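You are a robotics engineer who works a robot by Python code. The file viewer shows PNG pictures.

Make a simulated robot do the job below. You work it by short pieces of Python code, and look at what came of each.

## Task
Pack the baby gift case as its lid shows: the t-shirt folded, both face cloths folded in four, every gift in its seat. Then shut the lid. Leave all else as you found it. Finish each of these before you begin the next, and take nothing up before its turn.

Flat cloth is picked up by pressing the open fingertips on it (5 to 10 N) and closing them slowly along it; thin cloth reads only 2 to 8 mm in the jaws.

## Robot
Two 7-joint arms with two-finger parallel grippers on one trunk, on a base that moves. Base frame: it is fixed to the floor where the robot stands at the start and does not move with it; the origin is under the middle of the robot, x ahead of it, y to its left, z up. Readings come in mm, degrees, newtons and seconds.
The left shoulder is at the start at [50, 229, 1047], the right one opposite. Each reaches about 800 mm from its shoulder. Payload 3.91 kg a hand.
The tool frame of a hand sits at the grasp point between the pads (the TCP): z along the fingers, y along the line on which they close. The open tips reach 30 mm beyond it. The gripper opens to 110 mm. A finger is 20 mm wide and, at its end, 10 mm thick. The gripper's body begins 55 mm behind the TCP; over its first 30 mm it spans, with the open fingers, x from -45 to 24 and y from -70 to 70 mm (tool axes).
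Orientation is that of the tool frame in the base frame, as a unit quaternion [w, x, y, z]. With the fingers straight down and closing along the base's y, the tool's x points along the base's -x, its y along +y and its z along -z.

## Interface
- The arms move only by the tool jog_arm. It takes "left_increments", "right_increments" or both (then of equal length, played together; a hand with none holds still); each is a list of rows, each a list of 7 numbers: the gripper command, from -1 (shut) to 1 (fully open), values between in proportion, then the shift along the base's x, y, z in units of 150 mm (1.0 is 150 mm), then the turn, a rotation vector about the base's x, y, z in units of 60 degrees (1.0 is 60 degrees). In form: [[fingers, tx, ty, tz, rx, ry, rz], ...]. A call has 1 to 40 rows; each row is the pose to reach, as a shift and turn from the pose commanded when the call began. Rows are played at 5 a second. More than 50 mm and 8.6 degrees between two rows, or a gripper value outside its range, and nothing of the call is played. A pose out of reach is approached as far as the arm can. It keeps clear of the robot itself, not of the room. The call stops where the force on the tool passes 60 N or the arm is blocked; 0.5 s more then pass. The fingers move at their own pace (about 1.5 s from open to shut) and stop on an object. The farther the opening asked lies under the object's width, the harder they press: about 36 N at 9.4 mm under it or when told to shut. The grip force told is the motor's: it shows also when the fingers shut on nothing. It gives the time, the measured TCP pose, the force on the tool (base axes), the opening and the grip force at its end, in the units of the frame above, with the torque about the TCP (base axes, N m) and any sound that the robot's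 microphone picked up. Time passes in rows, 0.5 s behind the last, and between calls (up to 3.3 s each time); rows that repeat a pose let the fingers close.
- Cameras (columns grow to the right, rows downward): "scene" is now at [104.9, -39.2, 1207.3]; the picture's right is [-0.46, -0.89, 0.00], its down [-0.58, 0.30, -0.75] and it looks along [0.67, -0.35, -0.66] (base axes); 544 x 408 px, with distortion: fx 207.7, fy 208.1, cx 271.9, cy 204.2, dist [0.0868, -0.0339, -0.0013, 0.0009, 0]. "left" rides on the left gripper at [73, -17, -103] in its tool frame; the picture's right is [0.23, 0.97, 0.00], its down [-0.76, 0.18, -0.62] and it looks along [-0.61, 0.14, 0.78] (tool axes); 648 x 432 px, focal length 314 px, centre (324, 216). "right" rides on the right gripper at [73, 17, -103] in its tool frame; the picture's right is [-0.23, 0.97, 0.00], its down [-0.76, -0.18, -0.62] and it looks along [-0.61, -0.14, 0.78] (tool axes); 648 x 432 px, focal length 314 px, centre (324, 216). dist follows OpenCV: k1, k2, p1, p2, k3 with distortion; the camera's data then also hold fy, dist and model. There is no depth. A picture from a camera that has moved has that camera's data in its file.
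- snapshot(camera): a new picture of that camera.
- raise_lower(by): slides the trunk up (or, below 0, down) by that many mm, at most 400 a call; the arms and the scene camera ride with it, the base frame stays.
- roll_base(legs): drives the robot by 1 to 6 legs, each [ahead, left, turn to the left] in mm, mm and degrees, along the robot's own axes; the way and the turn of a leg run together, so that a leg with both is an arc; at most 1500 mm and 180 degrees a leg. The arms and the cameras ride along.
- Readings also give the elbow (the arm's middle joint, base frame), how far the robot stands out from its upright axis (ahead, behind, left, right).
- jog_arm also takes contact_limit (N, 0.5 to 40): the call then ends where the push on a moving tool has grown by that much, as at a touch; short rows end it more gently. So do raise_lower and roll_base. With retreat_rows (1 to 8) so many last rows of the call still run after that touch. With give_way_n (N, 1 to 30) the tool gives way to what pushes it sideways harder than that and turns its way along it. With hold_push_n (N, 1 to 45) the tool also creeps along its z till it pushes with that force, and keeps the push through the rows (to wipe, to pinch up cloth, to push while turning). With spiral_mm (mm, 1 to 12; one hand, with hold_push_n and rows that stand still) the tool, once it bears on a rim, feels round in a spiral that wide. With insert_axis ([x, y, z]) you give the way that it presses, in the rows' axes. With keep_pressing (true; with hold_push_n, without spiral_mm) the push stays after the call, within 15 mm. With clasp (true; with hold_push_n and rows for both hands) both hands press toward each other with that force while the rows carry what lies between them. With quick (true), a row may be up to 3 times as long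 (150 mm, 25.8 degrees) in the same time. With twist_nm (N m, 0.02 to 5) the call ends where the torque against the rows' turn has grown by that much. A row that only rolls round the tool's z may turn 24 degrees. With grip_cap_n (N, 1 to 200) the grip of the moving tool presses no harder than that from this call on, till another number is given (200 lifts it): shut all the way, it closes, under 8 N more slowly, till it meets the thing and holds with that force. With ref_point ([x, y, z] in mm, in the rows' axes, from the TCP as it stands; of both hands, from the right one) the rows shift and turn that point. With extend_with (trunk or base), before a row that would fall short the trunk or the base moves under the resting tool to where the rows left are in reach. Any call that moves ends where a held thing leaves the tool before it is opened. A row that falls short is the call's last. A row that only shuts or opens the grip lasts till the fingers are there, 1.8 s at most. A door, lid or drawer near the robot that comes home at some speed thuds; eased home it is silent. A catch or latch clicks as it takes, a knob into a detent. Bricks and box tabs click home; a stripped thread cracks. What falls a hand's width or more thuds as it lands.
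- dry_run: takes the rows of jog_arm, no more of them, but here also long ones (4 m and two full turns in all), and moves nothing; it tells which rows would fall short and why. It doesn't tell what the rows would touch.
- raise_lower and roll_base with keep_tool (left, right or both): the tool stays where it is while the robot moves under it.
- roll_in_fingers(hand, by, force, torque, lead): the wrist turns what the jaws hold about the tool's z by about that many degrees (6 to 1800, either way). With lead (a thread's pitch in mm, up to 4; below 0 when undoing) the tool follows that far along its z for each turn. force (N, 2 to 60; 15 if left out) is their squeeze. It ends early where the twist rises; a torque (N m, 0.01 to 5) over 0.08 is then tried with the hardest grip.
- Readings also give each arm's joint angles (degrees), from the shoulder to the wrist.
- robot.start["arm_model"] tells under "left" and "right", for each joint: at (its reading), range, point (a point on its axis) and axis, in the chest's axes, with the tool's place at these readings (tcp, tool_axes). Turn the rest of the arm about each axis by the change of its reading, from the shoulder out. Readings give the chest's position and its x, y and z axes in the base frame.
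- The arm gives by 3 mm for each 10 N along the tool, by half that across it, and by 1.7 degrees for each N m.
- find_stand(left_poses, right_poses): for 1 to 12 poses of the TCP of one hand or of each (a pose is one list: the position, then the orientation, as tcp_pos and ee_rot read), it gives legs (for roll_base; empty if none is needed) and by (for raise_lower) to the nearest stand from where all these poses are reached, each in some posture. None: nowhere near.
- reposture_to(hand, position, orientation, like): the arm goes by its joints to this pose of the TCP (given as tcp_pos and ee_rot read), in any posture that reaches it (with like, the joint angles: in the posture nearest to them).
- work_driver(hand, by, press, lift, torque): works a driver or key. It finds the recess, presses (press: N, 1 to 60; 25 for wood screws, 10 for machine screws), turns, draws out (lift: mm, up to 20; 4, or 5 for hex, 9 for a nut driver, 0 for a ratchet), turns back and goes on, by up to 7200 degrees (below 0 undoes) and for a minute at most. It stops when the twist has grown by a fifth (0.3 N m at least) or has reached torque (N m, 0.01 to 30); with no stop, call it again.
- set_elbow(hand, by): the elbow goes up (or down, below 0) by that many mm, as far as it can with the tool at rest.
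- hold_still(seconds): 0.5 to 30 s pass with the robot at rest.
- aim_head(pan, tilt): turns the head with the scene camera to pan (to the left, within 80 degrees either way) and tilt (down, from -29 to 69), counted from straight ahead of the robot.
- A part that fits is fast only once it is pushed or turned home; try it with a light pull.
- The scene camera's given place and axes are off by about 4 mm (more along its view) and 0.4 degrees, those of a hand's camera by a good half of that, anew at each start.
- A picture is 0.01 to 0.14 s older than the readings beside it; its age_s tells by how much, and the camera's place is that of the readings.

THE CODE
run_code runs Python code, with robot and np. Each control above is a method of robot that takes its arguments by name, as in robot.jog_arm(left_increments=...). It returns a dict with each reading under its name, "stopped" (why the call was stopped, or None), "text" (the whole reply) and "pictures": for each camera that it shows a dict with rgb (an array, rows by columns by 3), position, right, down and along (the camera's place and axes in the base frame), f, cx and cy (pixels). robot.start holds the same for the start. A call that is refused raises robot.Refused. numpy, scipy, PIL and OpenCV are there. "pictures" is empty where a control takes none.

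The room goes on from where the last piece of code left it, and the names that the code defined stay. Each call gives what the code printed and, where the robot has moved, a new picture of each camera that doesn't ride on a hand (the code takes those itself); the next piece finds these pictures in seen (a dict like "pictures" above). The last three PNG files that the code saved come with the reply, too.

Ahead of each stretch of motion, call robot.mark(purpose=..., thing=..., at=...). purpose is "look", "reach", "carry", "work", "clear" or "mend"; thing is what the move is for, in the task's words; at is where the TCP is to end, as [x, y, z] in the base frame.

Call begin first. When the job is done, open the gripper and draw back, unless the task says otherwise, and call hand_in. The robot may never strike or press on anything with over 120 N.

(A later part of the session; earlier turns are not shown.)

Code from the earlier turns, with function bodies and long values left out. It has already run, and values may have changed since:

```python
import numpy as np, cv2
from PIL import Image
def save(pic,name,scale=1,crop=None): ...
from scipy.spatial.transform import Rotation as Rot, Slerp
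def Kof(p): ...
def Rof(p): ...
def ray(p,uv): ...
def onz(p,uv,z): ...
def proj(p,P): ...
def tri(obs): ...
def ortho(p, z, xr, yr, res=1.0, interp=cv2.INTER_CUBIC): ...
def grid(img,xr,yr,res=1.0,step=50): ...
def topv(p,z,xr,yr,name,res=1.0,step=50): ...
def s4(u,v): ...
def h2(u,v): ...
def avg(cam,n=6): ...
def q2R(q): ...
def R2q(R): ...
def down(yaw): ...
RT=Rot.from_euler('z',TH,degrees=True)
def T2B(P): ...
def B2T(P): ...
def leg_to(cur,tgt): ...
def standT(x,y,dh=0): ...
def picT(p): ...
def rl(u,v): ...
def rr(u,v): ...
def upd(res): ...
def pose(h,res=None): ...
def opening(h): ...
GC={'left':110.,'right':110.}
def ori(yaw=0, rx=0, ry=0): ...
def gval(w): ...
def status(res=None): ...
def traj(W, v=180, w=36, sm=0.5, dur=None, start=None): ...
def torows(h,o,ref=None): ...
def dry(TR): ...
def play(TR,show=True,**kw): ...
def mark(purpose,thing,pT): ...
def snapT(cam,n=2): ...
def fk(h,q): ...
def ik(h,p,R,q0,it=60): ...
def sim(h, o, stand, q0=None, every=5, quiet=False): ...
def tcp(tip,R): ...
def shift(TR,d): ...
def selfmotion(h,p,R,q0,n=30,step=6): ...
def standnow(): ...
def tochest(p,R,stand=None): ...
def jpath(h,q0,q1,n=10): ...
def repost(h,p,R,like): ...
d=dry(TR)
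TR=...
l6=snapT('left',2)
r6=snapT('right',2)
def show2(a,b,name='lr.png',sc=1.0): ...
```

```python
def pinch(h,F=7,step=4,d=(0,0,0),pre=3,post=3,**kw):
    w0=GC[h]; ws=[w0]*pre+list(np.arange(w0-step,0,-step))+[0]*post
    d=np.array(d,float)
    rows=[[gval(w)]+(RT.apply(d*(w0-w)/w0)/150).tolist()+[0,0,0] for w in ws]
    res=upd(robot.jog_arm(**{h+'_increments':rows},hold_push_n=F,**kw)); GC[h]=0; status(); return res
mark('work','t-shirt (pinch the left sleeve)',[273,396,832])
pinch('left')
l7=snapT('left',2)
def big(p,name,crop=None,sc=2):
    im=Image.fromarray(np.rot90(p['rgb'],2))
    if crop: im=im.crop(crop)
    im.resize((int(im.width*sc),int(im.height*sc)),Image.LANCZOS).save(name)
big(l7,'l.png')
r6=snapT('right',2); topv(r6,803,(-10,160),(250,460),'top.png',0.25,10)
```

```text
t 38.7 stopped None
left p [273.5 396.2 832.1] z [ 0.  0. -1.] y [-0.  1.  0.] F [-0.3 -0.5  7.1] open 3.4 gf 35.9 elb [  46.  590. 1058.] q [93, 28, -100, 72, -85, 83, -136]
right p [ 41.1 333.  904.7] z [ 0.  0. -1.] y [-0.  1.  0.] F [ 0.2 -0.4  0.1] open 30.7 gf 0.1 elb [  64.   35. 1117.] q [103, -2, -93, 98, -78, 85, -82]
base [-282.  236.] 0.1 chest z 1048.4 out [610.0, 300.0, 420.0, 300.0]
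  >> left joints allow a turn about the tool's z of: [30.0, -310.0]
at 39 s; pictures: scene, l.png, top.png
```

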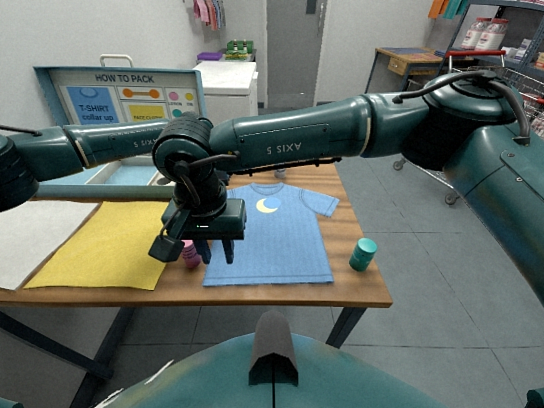

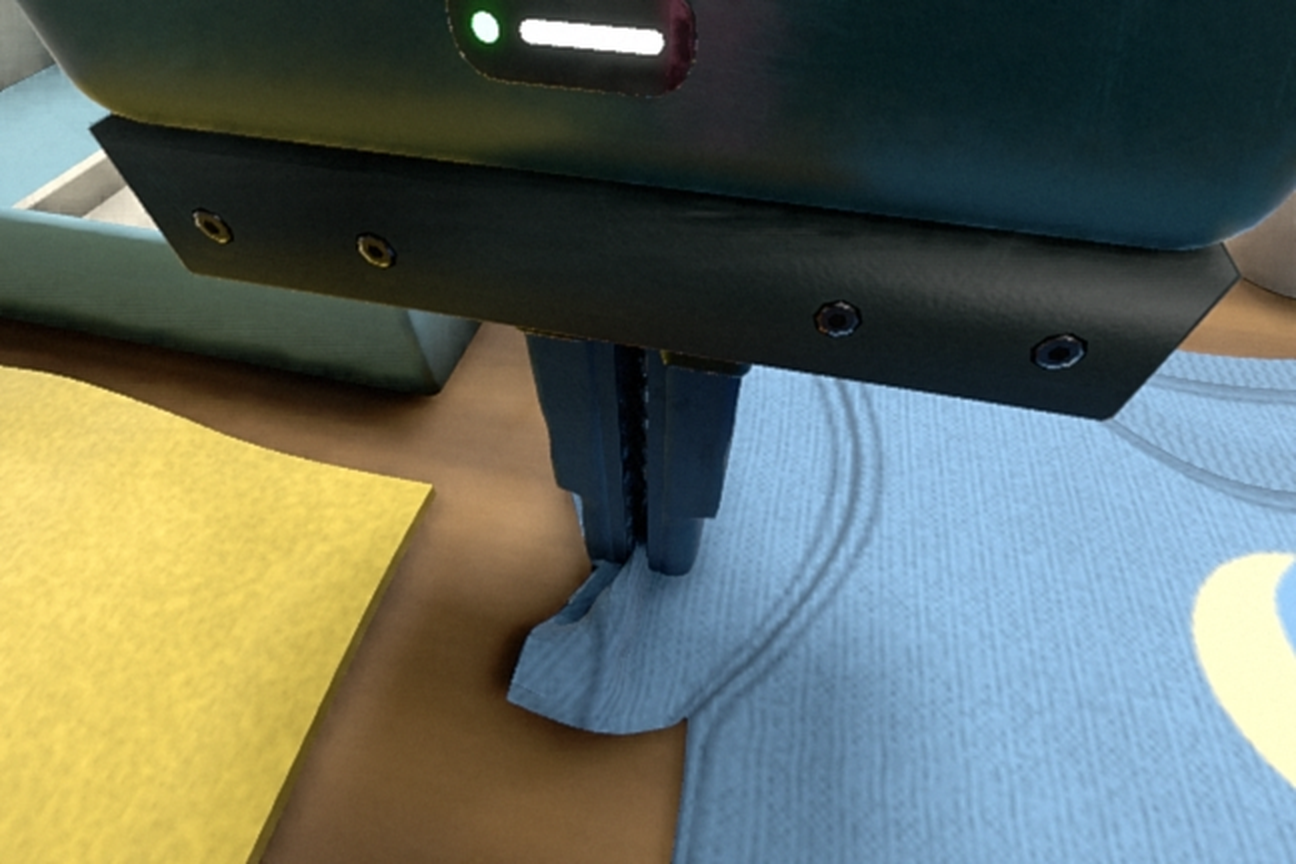

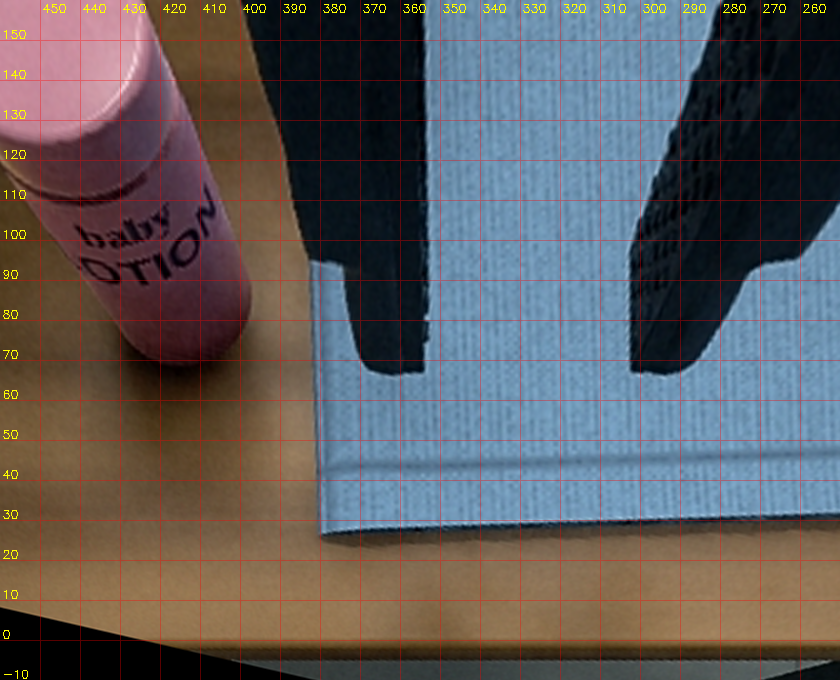

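```python
ZT=801
s7=snapT('scene',4)
xr=(-20,420);yr=(0,480)
a=grid(ortho(s7,803,xr,yr,.7),xr,yr,.7);b=grid(ortho(r6,803,xr,yr,.7),xr,yr,.7)
Image.fromarray(np.hstack([a,b])).save('top.png')
topv(l7,803,(150,420),(200,500),'top2.png',0.35,25)
```

```text
at 39 s; pictures: top.png, top2.png
```

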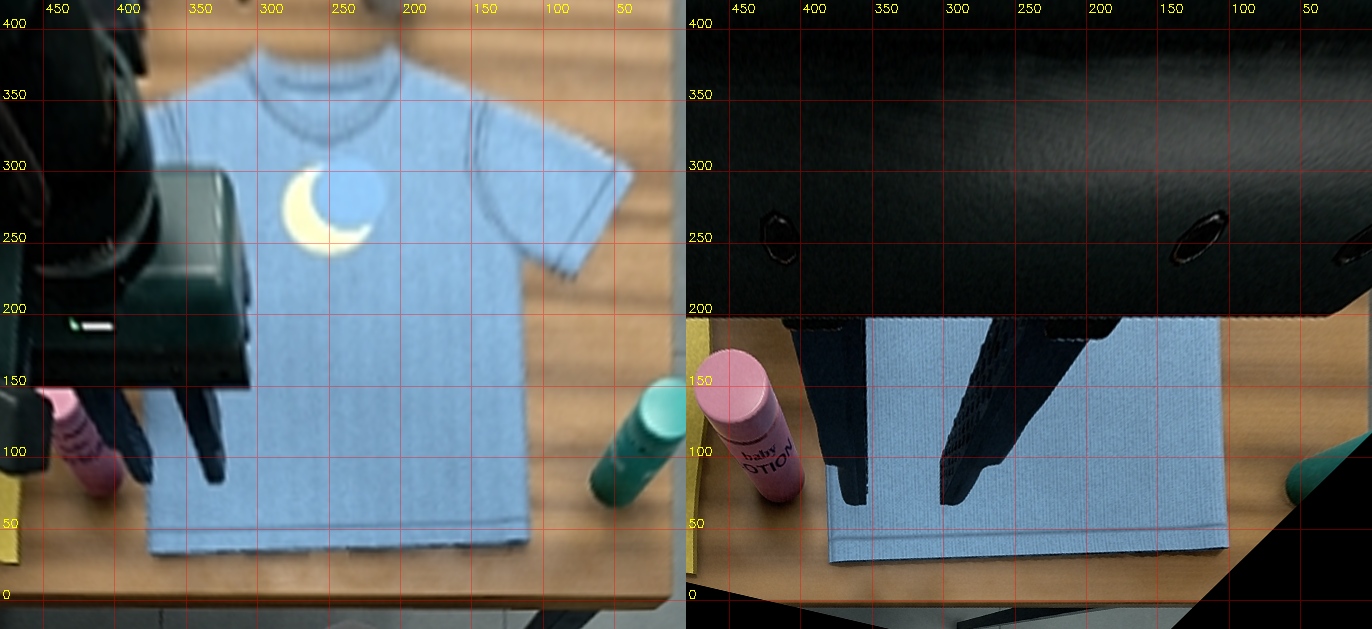

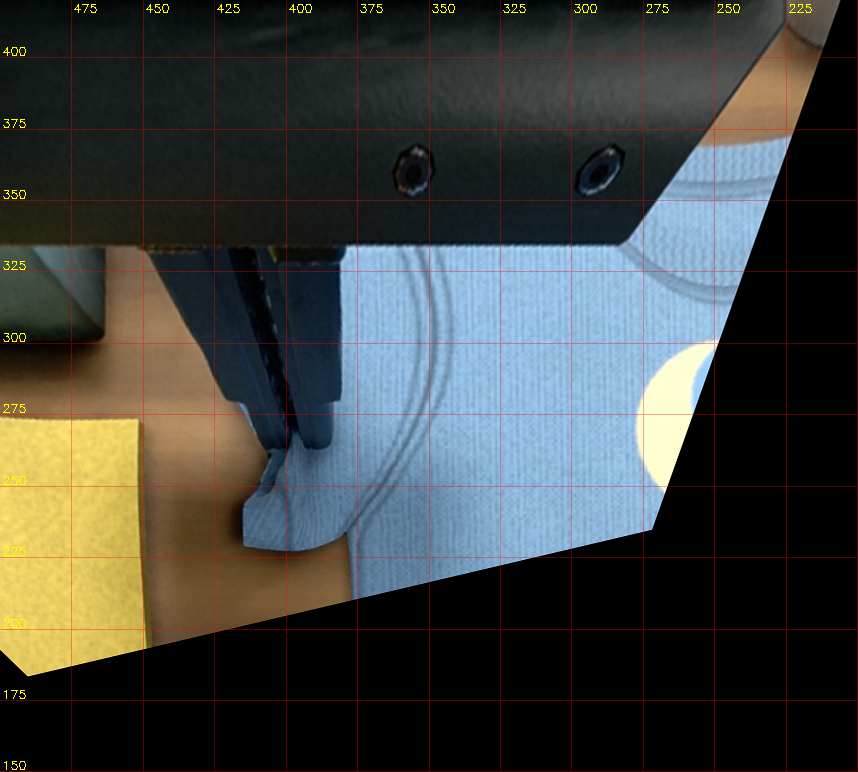

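```python
mark('reach','t-shirt (left hem corner)',[39,356,835])
play(traj({'right':[([39,356,865],ori(),24),([39,356,853],)]},sm=0.4),show=False)
play(traj({'right':[([39,356,824],ori(),24)]},v=20,sm=0.2),contact_limit=3)
r7=snapT('right',2); big(r7,'r.png')
```

```text
t 41.8 stopped stopped in row 7 (right hand): the force on the tool changed by as much as was asked; the commanded pose now lies on the row's line, as far along as the tool got
left p [273.5 396.3 832.6] z [-0.  0. -1.] y [-0.  1.  0.] F [ 0.  -0.1  2.3] open 3.4 gf 35.9 elb [  46.  590. 1058.] q [93, 28, -100, 72, -85, 83, -136]
right p [ 39.3 355.7 837.6] z [-0.  0. -1.] y [-0.  1.  0.] F [ 0.3 -0.4  1.3] open 21.7 gf 0.4 elb [  67.   61. 1081.] q [97, -7, -100, 94, -84, 79, -81]
base [-282.  236.] 0.1 chest z 1048.3 out [610.0, 300.0, 420.0, 300.0]
  >> right joints allow a turn about the tool's z of: [260.0, -90.0]
  >> stopped in row 7 (right hand): the force on the tool changed by as much as was asked; the commanded pose now lies on the row's line, as far along as the tool got
at 42 s; pictures: scene, r.png
```

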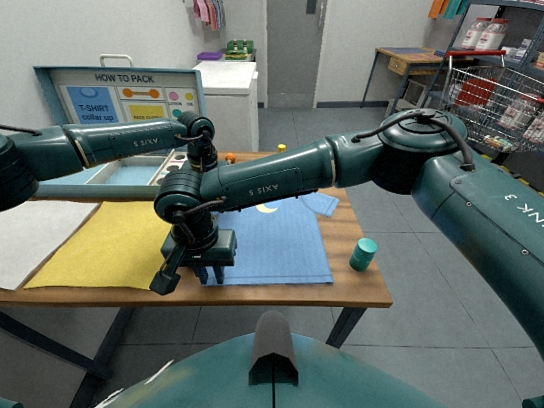

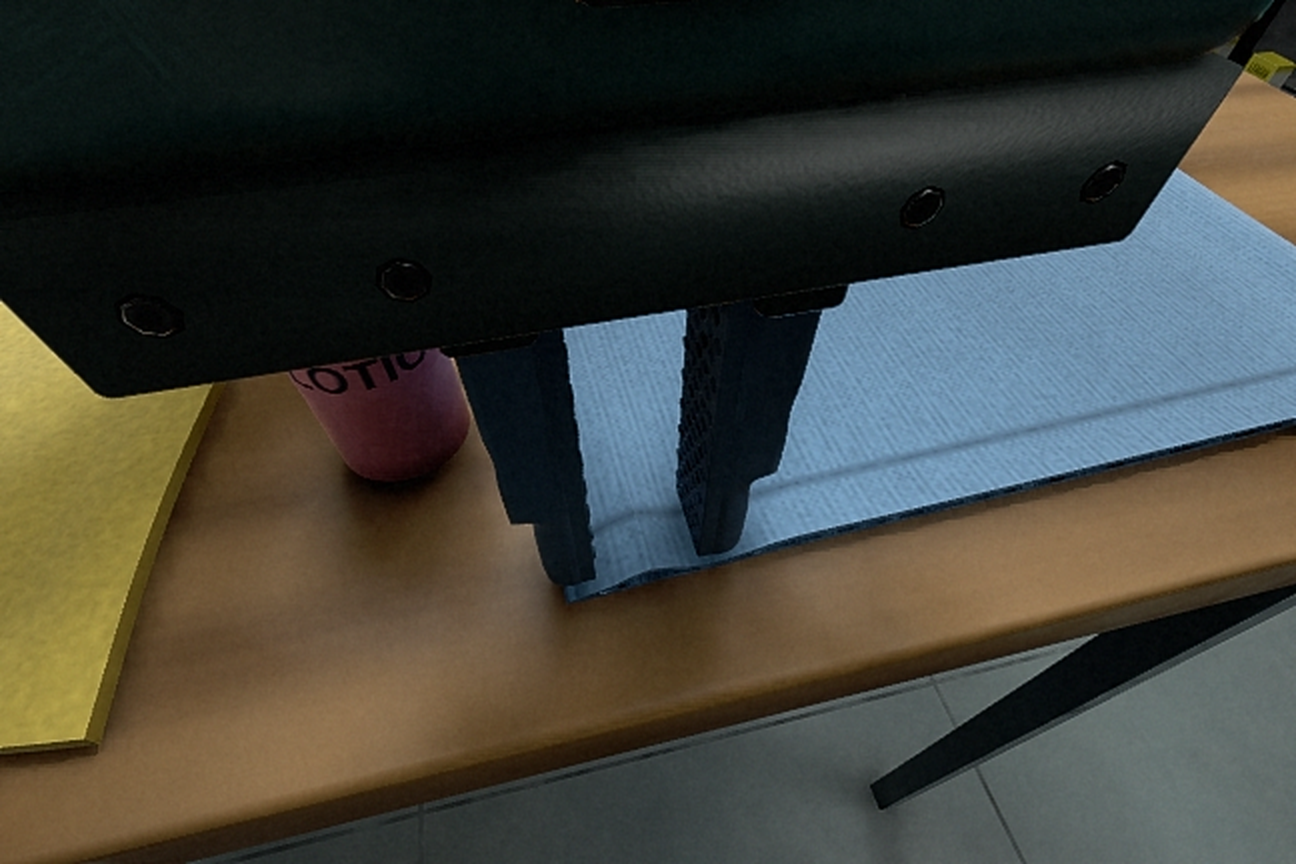

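```python
mark('work','t-shirt (pinch the left hem corner)',[39,345,837])
pinch('right',d=(0,-11,0),pre=2,post=2)
r7=snapT('right',2); big(r7,'r.png',(160,120,560,380),3)
```

```text
t 43.8 stopped None
left p [273.4 396.2 832.6] z [ 0.  0. -1.] y [-0.  1.  0.] F [ 0.5 -0.5  2. ] open 3.4 gf 36.0 elb [  46.  590. 1058.] q [93, 28, -100, 72, -85, 83, -136]
right p [ 38.7 346.5 836.8] z [ 0.  0. -1.] y [-0.  1.  0.] F [0.2 1.9 7.1] open 3.4 gf 36.2 elb [  67.   52. 1081.] q [97, -5, -100, 96, -84, 79, -80]
base [-282.  236.] 0.1 chest z 1048.4 out [610.0, 300.0, 420.0, 300.0]
  >> right joints allow a turn about the tool's z of: [270.0, -90.0]
at 44 s; pictures: scene, r.png
```

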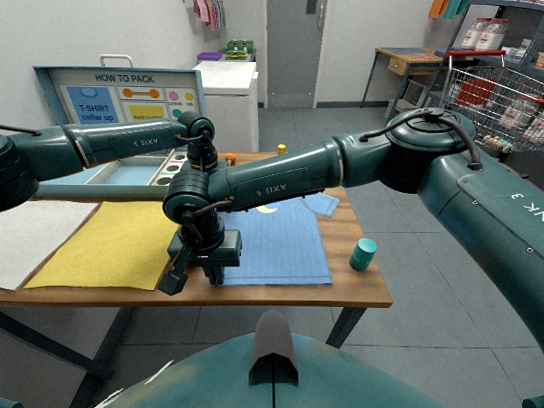

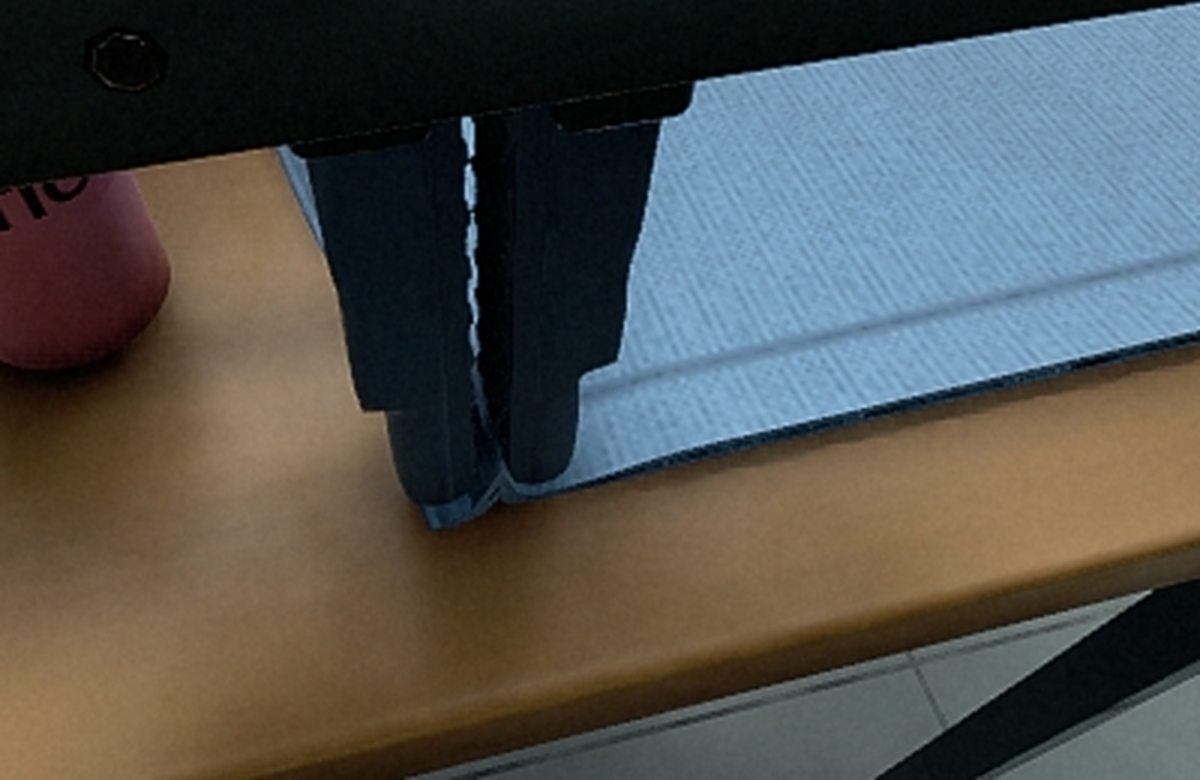

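```python
def tip(h):
    p,R=pose(h); return p+30*R.apply([0,0,1])
def arc(t0,t1,hgt,R0,rotvec,n=8,g=0):
    out=[]; t0=np.array(t0,float); t1=np.array(t1,float)
    for k in range(1,n+1):
        f=k/n; ph=np.pi*f; s=(1-np.cos(ph))/2
        t=t0+(t1-t0)*s; t[2]+=hgt*np.sin(ph)
        R=Rot.from_rotvec(np.array(rotvec,float)*f,degrees=True)*R0
        out.append((tcp(t,R),R,g))
    return out
tl,tr=tip('left'),tip('right'); print(tl,tr)
W={'left':arc(tl+[0,0,2],[276.5,252,817],58,ori(),[25,0,0]),'right':arc(tr+[0,0,2],[40,293,820],22,ori(),[35,0,0])}
TR=traj(W,v=90,w=25)
mark('work','t-shirt (fold the left side in)',W['left'][-1][0])
d=dry(TR)
if 'short' not in d['text']: play(TR)
l8=snapT('left',2); r8=snapT('right',2); show2(l8,r8,sc=1.2)
```

```text
[273.43597963 396.284348   802.60006001] [ 38.71801167 346.46420533 806.8       ]
dry 15 rows: every row is in reach
t 47.3 stopped None
left p [276.4 239.7 843.7] z [-0.    0.42 -0.91] y [-0.    0.91  0.42] F [ 0.1 -0.1  0.2] open 3.1 gf 35.9 elb [  56.  361. 1051.] q [92, -16, -108, 31, -91, 100, -134]
right p [ 40.7 274.4 842.3] z [-0.    0.57 -0.82] y [0.   0.82 0.57] F [ 0.4 -0.4  0.6] open 3.4 gf 35.9 elb [  39. -134. 1024.] q [86, 30, -96, 123, -100, 51, -85]
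base [-282.  236.] 0.1 chest z 1048.1 out [610.0, 300.0, 300.0, 430.0]
  >> left joints allow a turn about the tool's z of: [30.0, -300.0]
  >> right joints allow a turn about the tool's z of: [290.0, -90.0]
at 47 s; pictures: scene, lr.png
```

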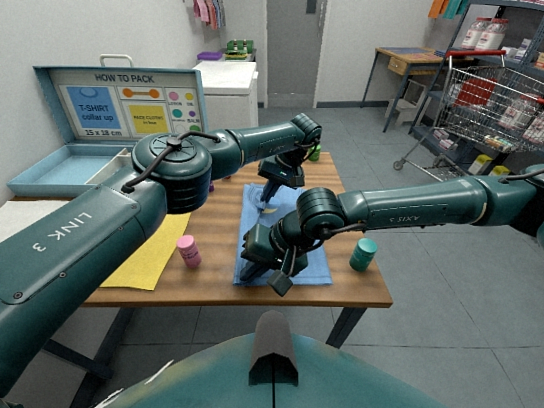

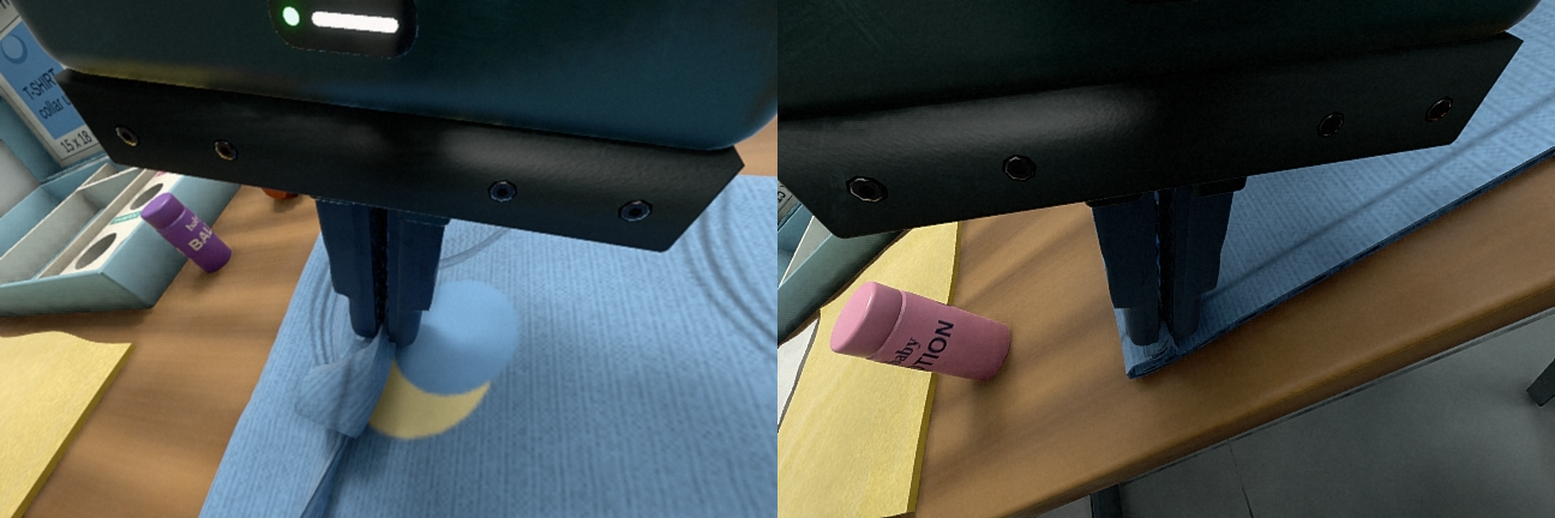

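```python
s8=snapT('scene',4)
topv(s8,805,(-20,420),(50,450),'top.png',.5,25)
big(l8,'l.png',(130,130,480,432),3.5); big(r8,'r.png',(200,140,460,340),4.5)
```

```text
at 47 s; pictures: top.png, l.png, r.png
```

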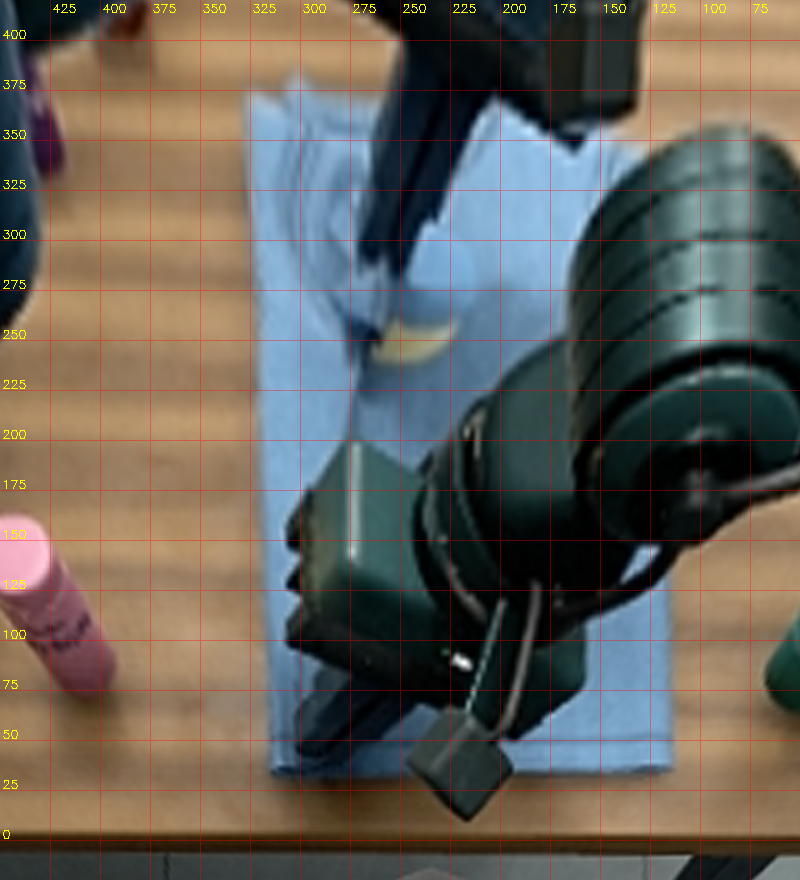

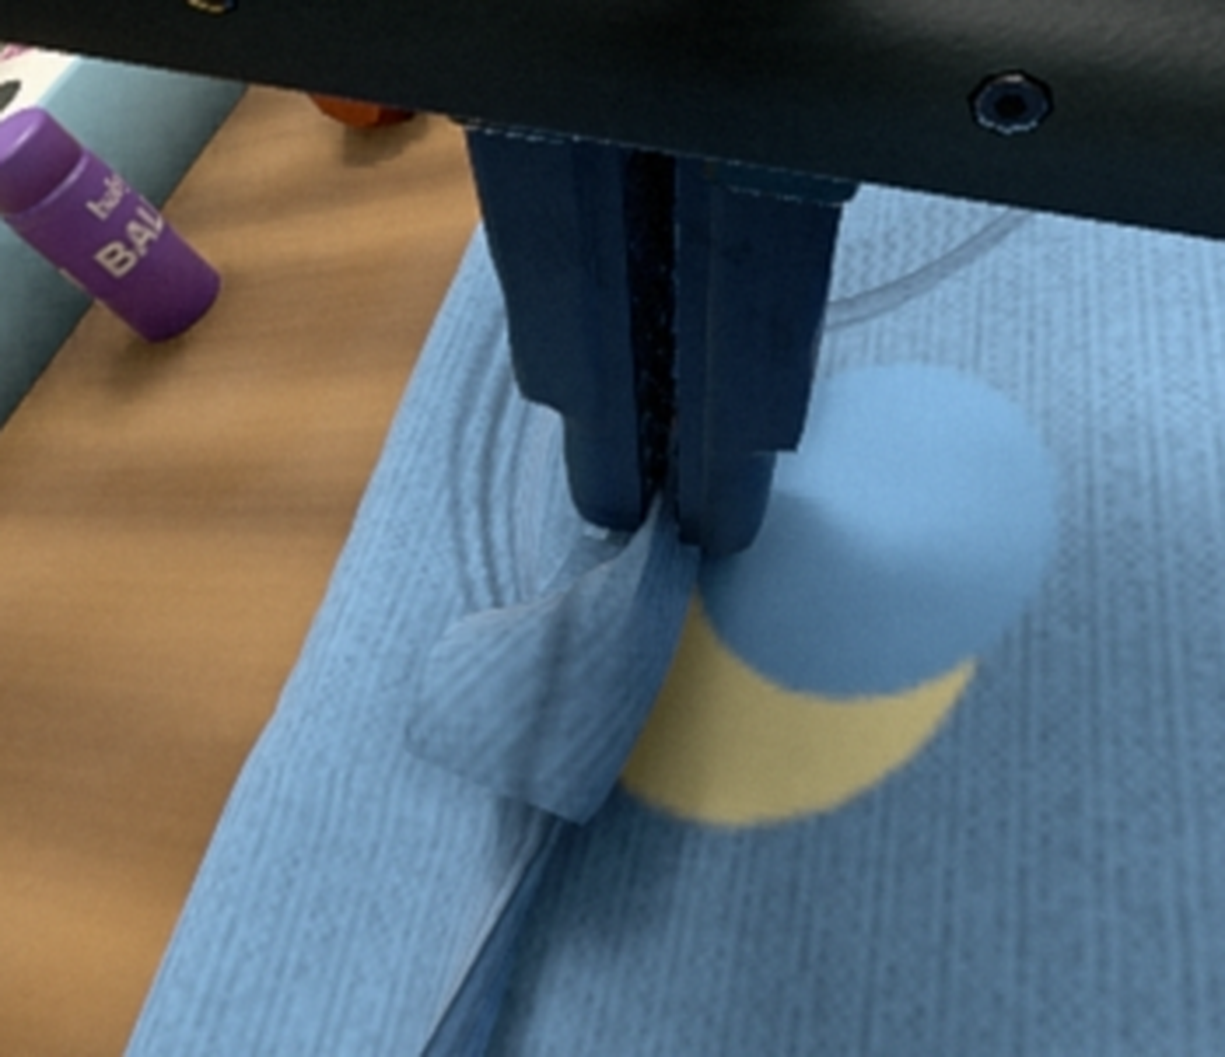

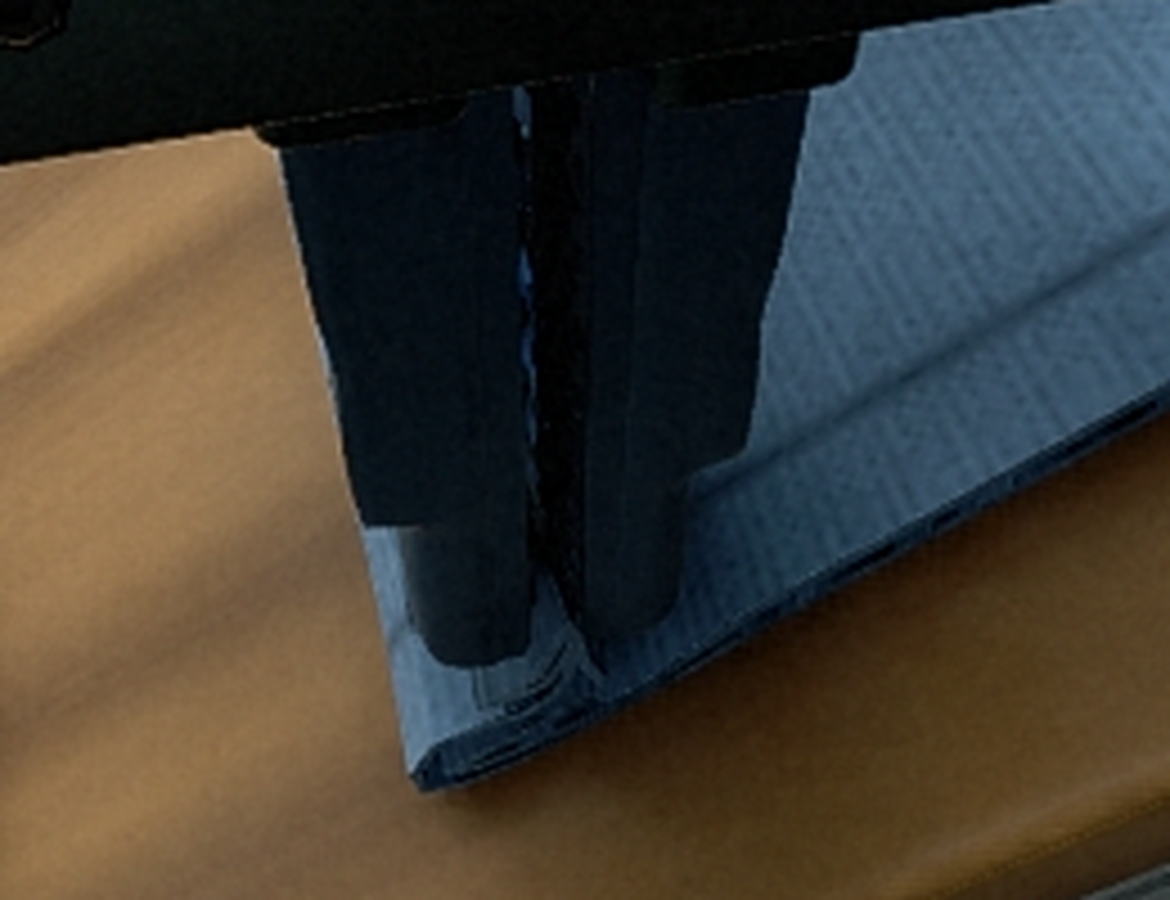

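```python
def wp(t,R,g): return (tcp(t,R),R,g)
W={'left':[wp([276.5,246,817],ori(rx=20),16),wp([276.5,222,813],ori(rx=8),26),wp([276.5,200,813],ori(rx=4,ry=-6),30),wp([270,200,870],ori(ry=-10),30)],
   'right':[wp([40,285,823],ori(rx=30),14),wp([40,262,820],ori(rx=15),24),wp([40,245,818],ori(rx=8),24),wp([40,235,875],ori(),24)]}
TR=traj(W,v=[50,60,60,150],w=28,sm=0.3)
mark('clear','t-shirt (let go of the left side)',W['left'][-1][0])
d=dry(TR)
if 'short' not in d['text']: play(TR)
l9=snapT('left',2); r9=snapT('right',2); show2(l9,r9,sc=1.2)
```

```text
dry 9 rows: every row is in reach
t 49.6 stopped None
left p [264.3 199.5 899.7] z [ 0.18 -0.   -0.98] y [ 0.01  1.   -0.  ] F [-0.1 -0.1  0.1] open 30.1 gf 0.1 elb [  70.  454. 1091.] q [99, 2, -96, 64, -88, 84, -118]
right p [ 38.8 234.9 905.1] z [ 0.  0. -1.] y [-0.  1.  0.] F [ 0.   0.  -0.1] open 24.2 gf 0.1 elb [  56.  -64. 1123.] q [105, 17, -94, 115, -77, 84, -83]
base [-282.  236.] 0.1 chest z 1046.8 out [590.0, 300.0, 300.0, 350.0]
  >> left joints allow a turn about the tool's z of: [50.0, -290.0]
  >> right joints allow a turn about the tool's z of: [310.0, -90.0]
at 50 s; pictures: scene, lr.png
```

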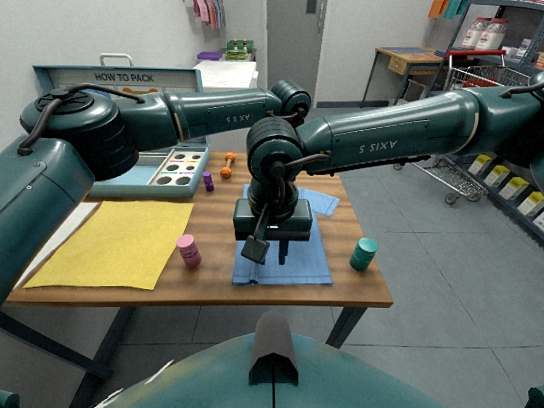

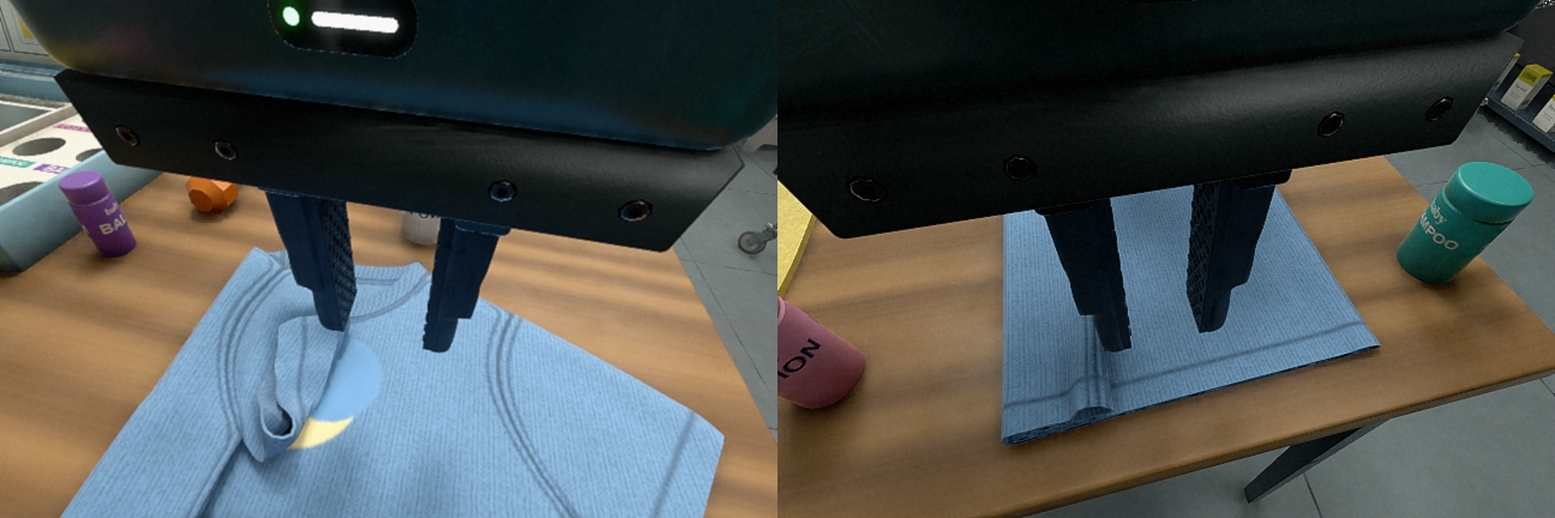

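```python
big(l9,'l.png',(100,180,400,432),4); big(r9,'r.png',(150,200,400,400),5)
xr=(170,420);yr=(80,350)
a=grid(ortho(l9,806,xr,yr,.4),xr,yr,.4,25)
xr2=(-20,230)
b=grid(ortho(r9,811,xr2,yr,.4),xr2,yr,.4,25)
Image.fromarray(np.hstack([a,b])).save('top.png')
```

```text
at 50 s; pictures: l.png, r.png, top.png
```

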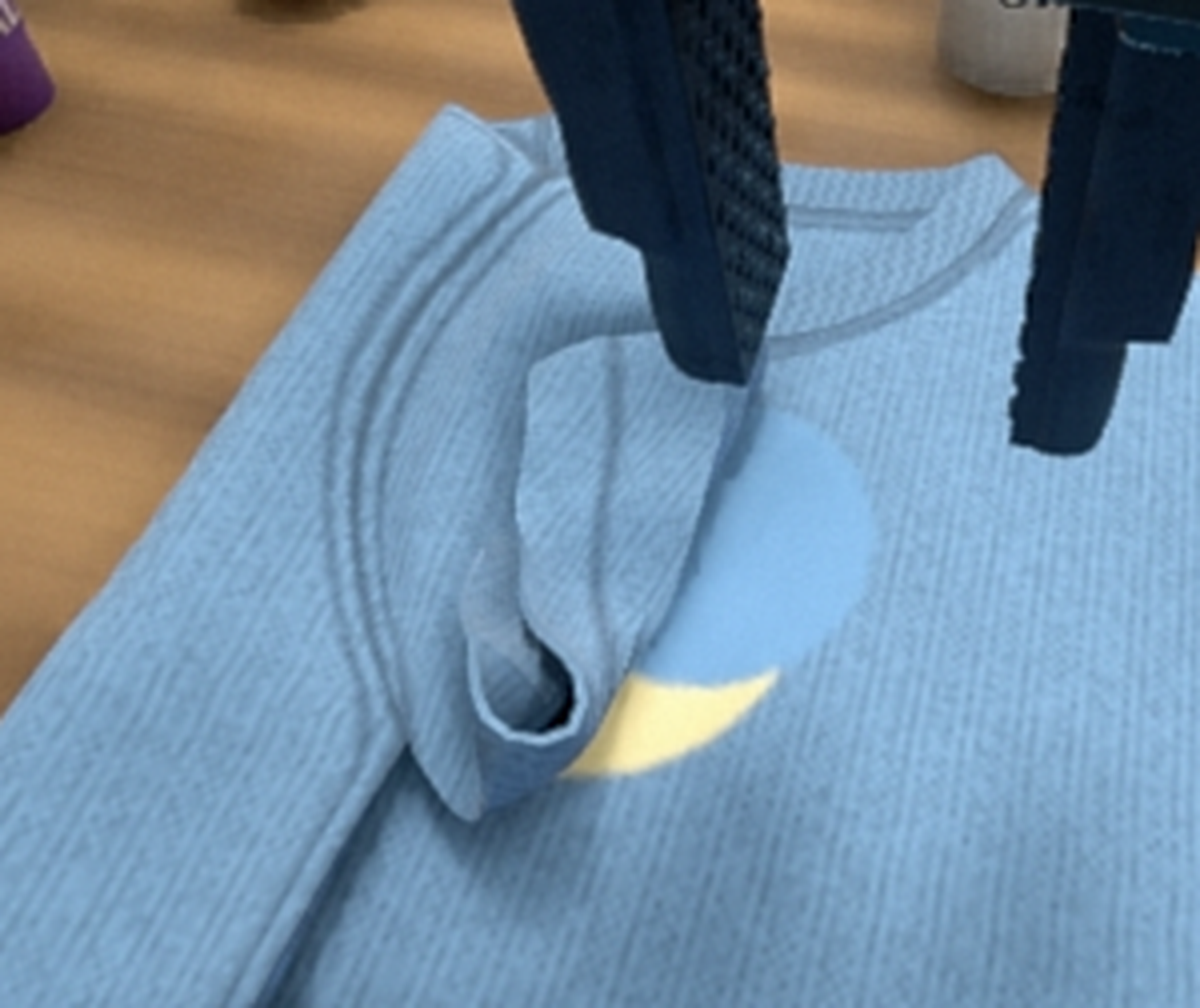

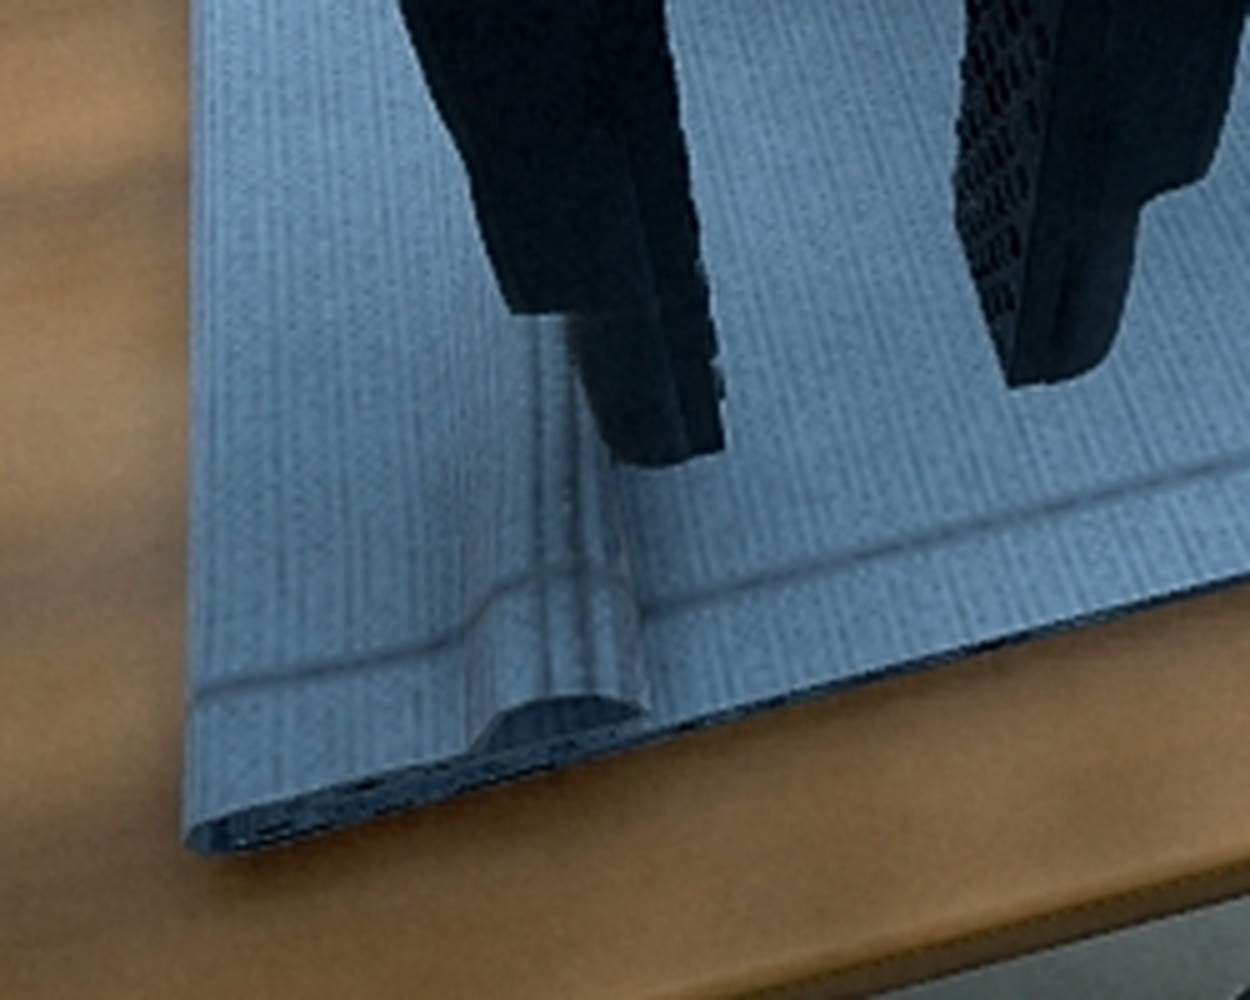

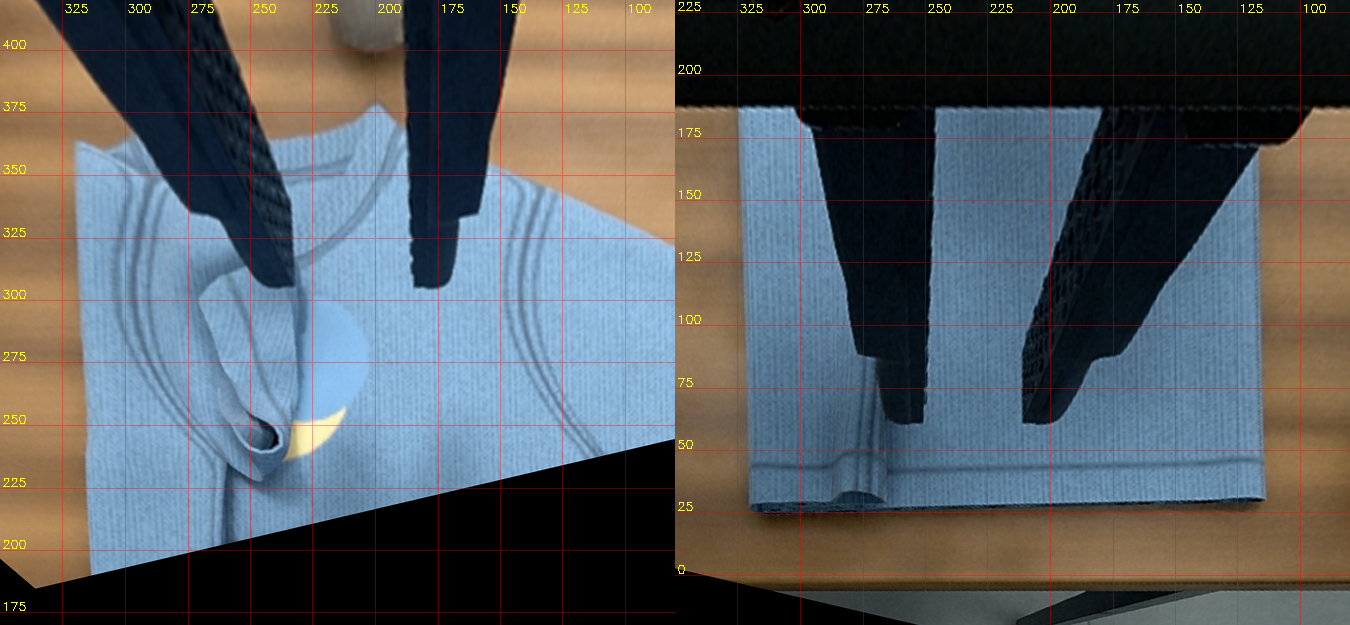

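```python
W={'left':[wp([276,275,850],ori(),0),wp([276,292,825],ori(),0),wp([276,292,807.5],ori(),0),wp([276,280,807],ori(),0),wp([276,235,807],ori(),0),wp([276,180,807],ori(ry=-4),0),wp([268,170,868],ori(ry=-10),0)]}
TR=traj(W,v=[150,100,50,40,60,60,120],w=28,sm=0.3)
mark('mend','t-shirt (smooth the left sleeve)',W['left'][-1][0])
d=dry(TR)
if 'short' not in d['text']: play(TR)
l9=snapT('left',2); big(l9,'l.png',(50,130,450,432),3)
```

```text
dry 20 rows: every row is in reach
t 54.0 stopped None
left p [263.8 170.1 897. ] z [ 0.17  0.   -0.99] y [-0.  1.  0.] F [ 0.3  0.1 -0.2] open 0.0 gf 28.1 elb [  68.  421. 1090.] q [98, -4, -97, 57, -87, 84, -119]
right p [ 38.9 234.9 904.7] z [ 0.  0. -1.] y [-0.  1.  0.] F [ 0.2 -0.2 -0.1] open 24.2 gf 0.0 elb [  56.  -64. 1123.] q [105, 17, -95, 115, -77, 84, -83]
base [-282.  236.] 0.1 chest z 1047.8 out [590.0, 300.0, 300.0, 350.0]
  >> left joints allow a turn about the tool's z of: [50.0, -290.0]
at 54 s; pictures: scene, l.png
```

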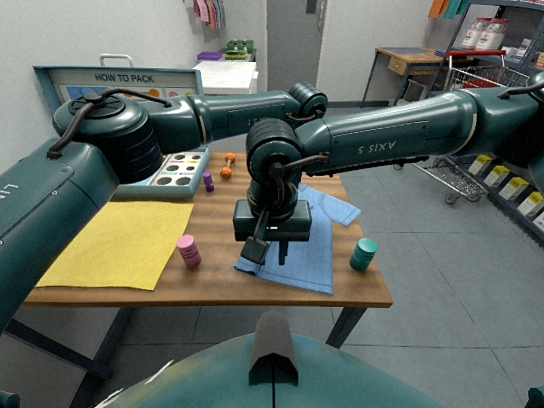

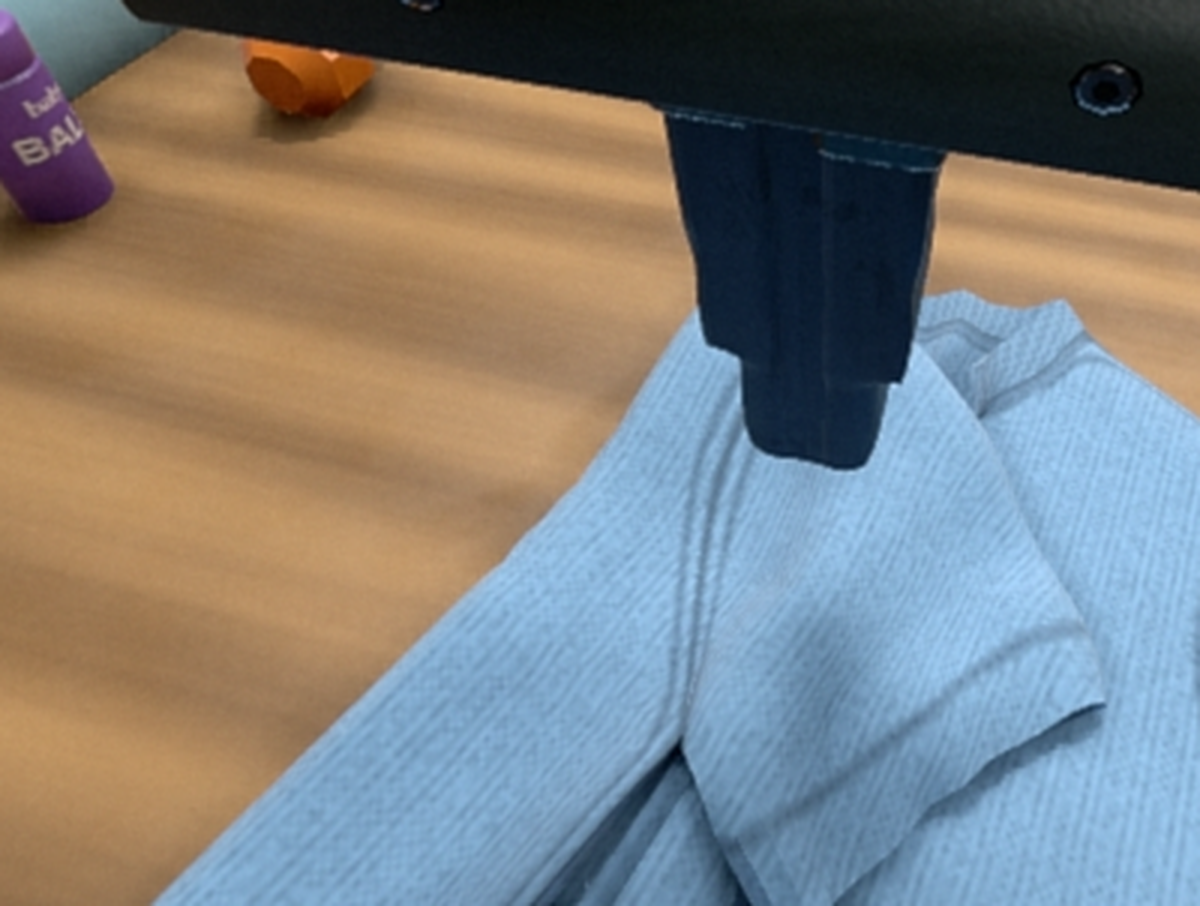

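```python
r9=snapT('right',2); s9=snapT('scene',4)
xr=(-30,420);yr=(-10,380)
a=grid(ortho(l9,805,xr,yr,.8),xr,yr,.8);b=grid(ortho(r9,811,xr,yr,.8),xr,yr,.8);c=grid(ortho(s9,804,xr,yr,.8),xr,yr,.8)
Image.fromarray(np.hstack([a,b,c])).save('top.png')
show2(l9,r9,sc=1.2)
```

```text
at 54 s; pictures: top.png, lr.png
```

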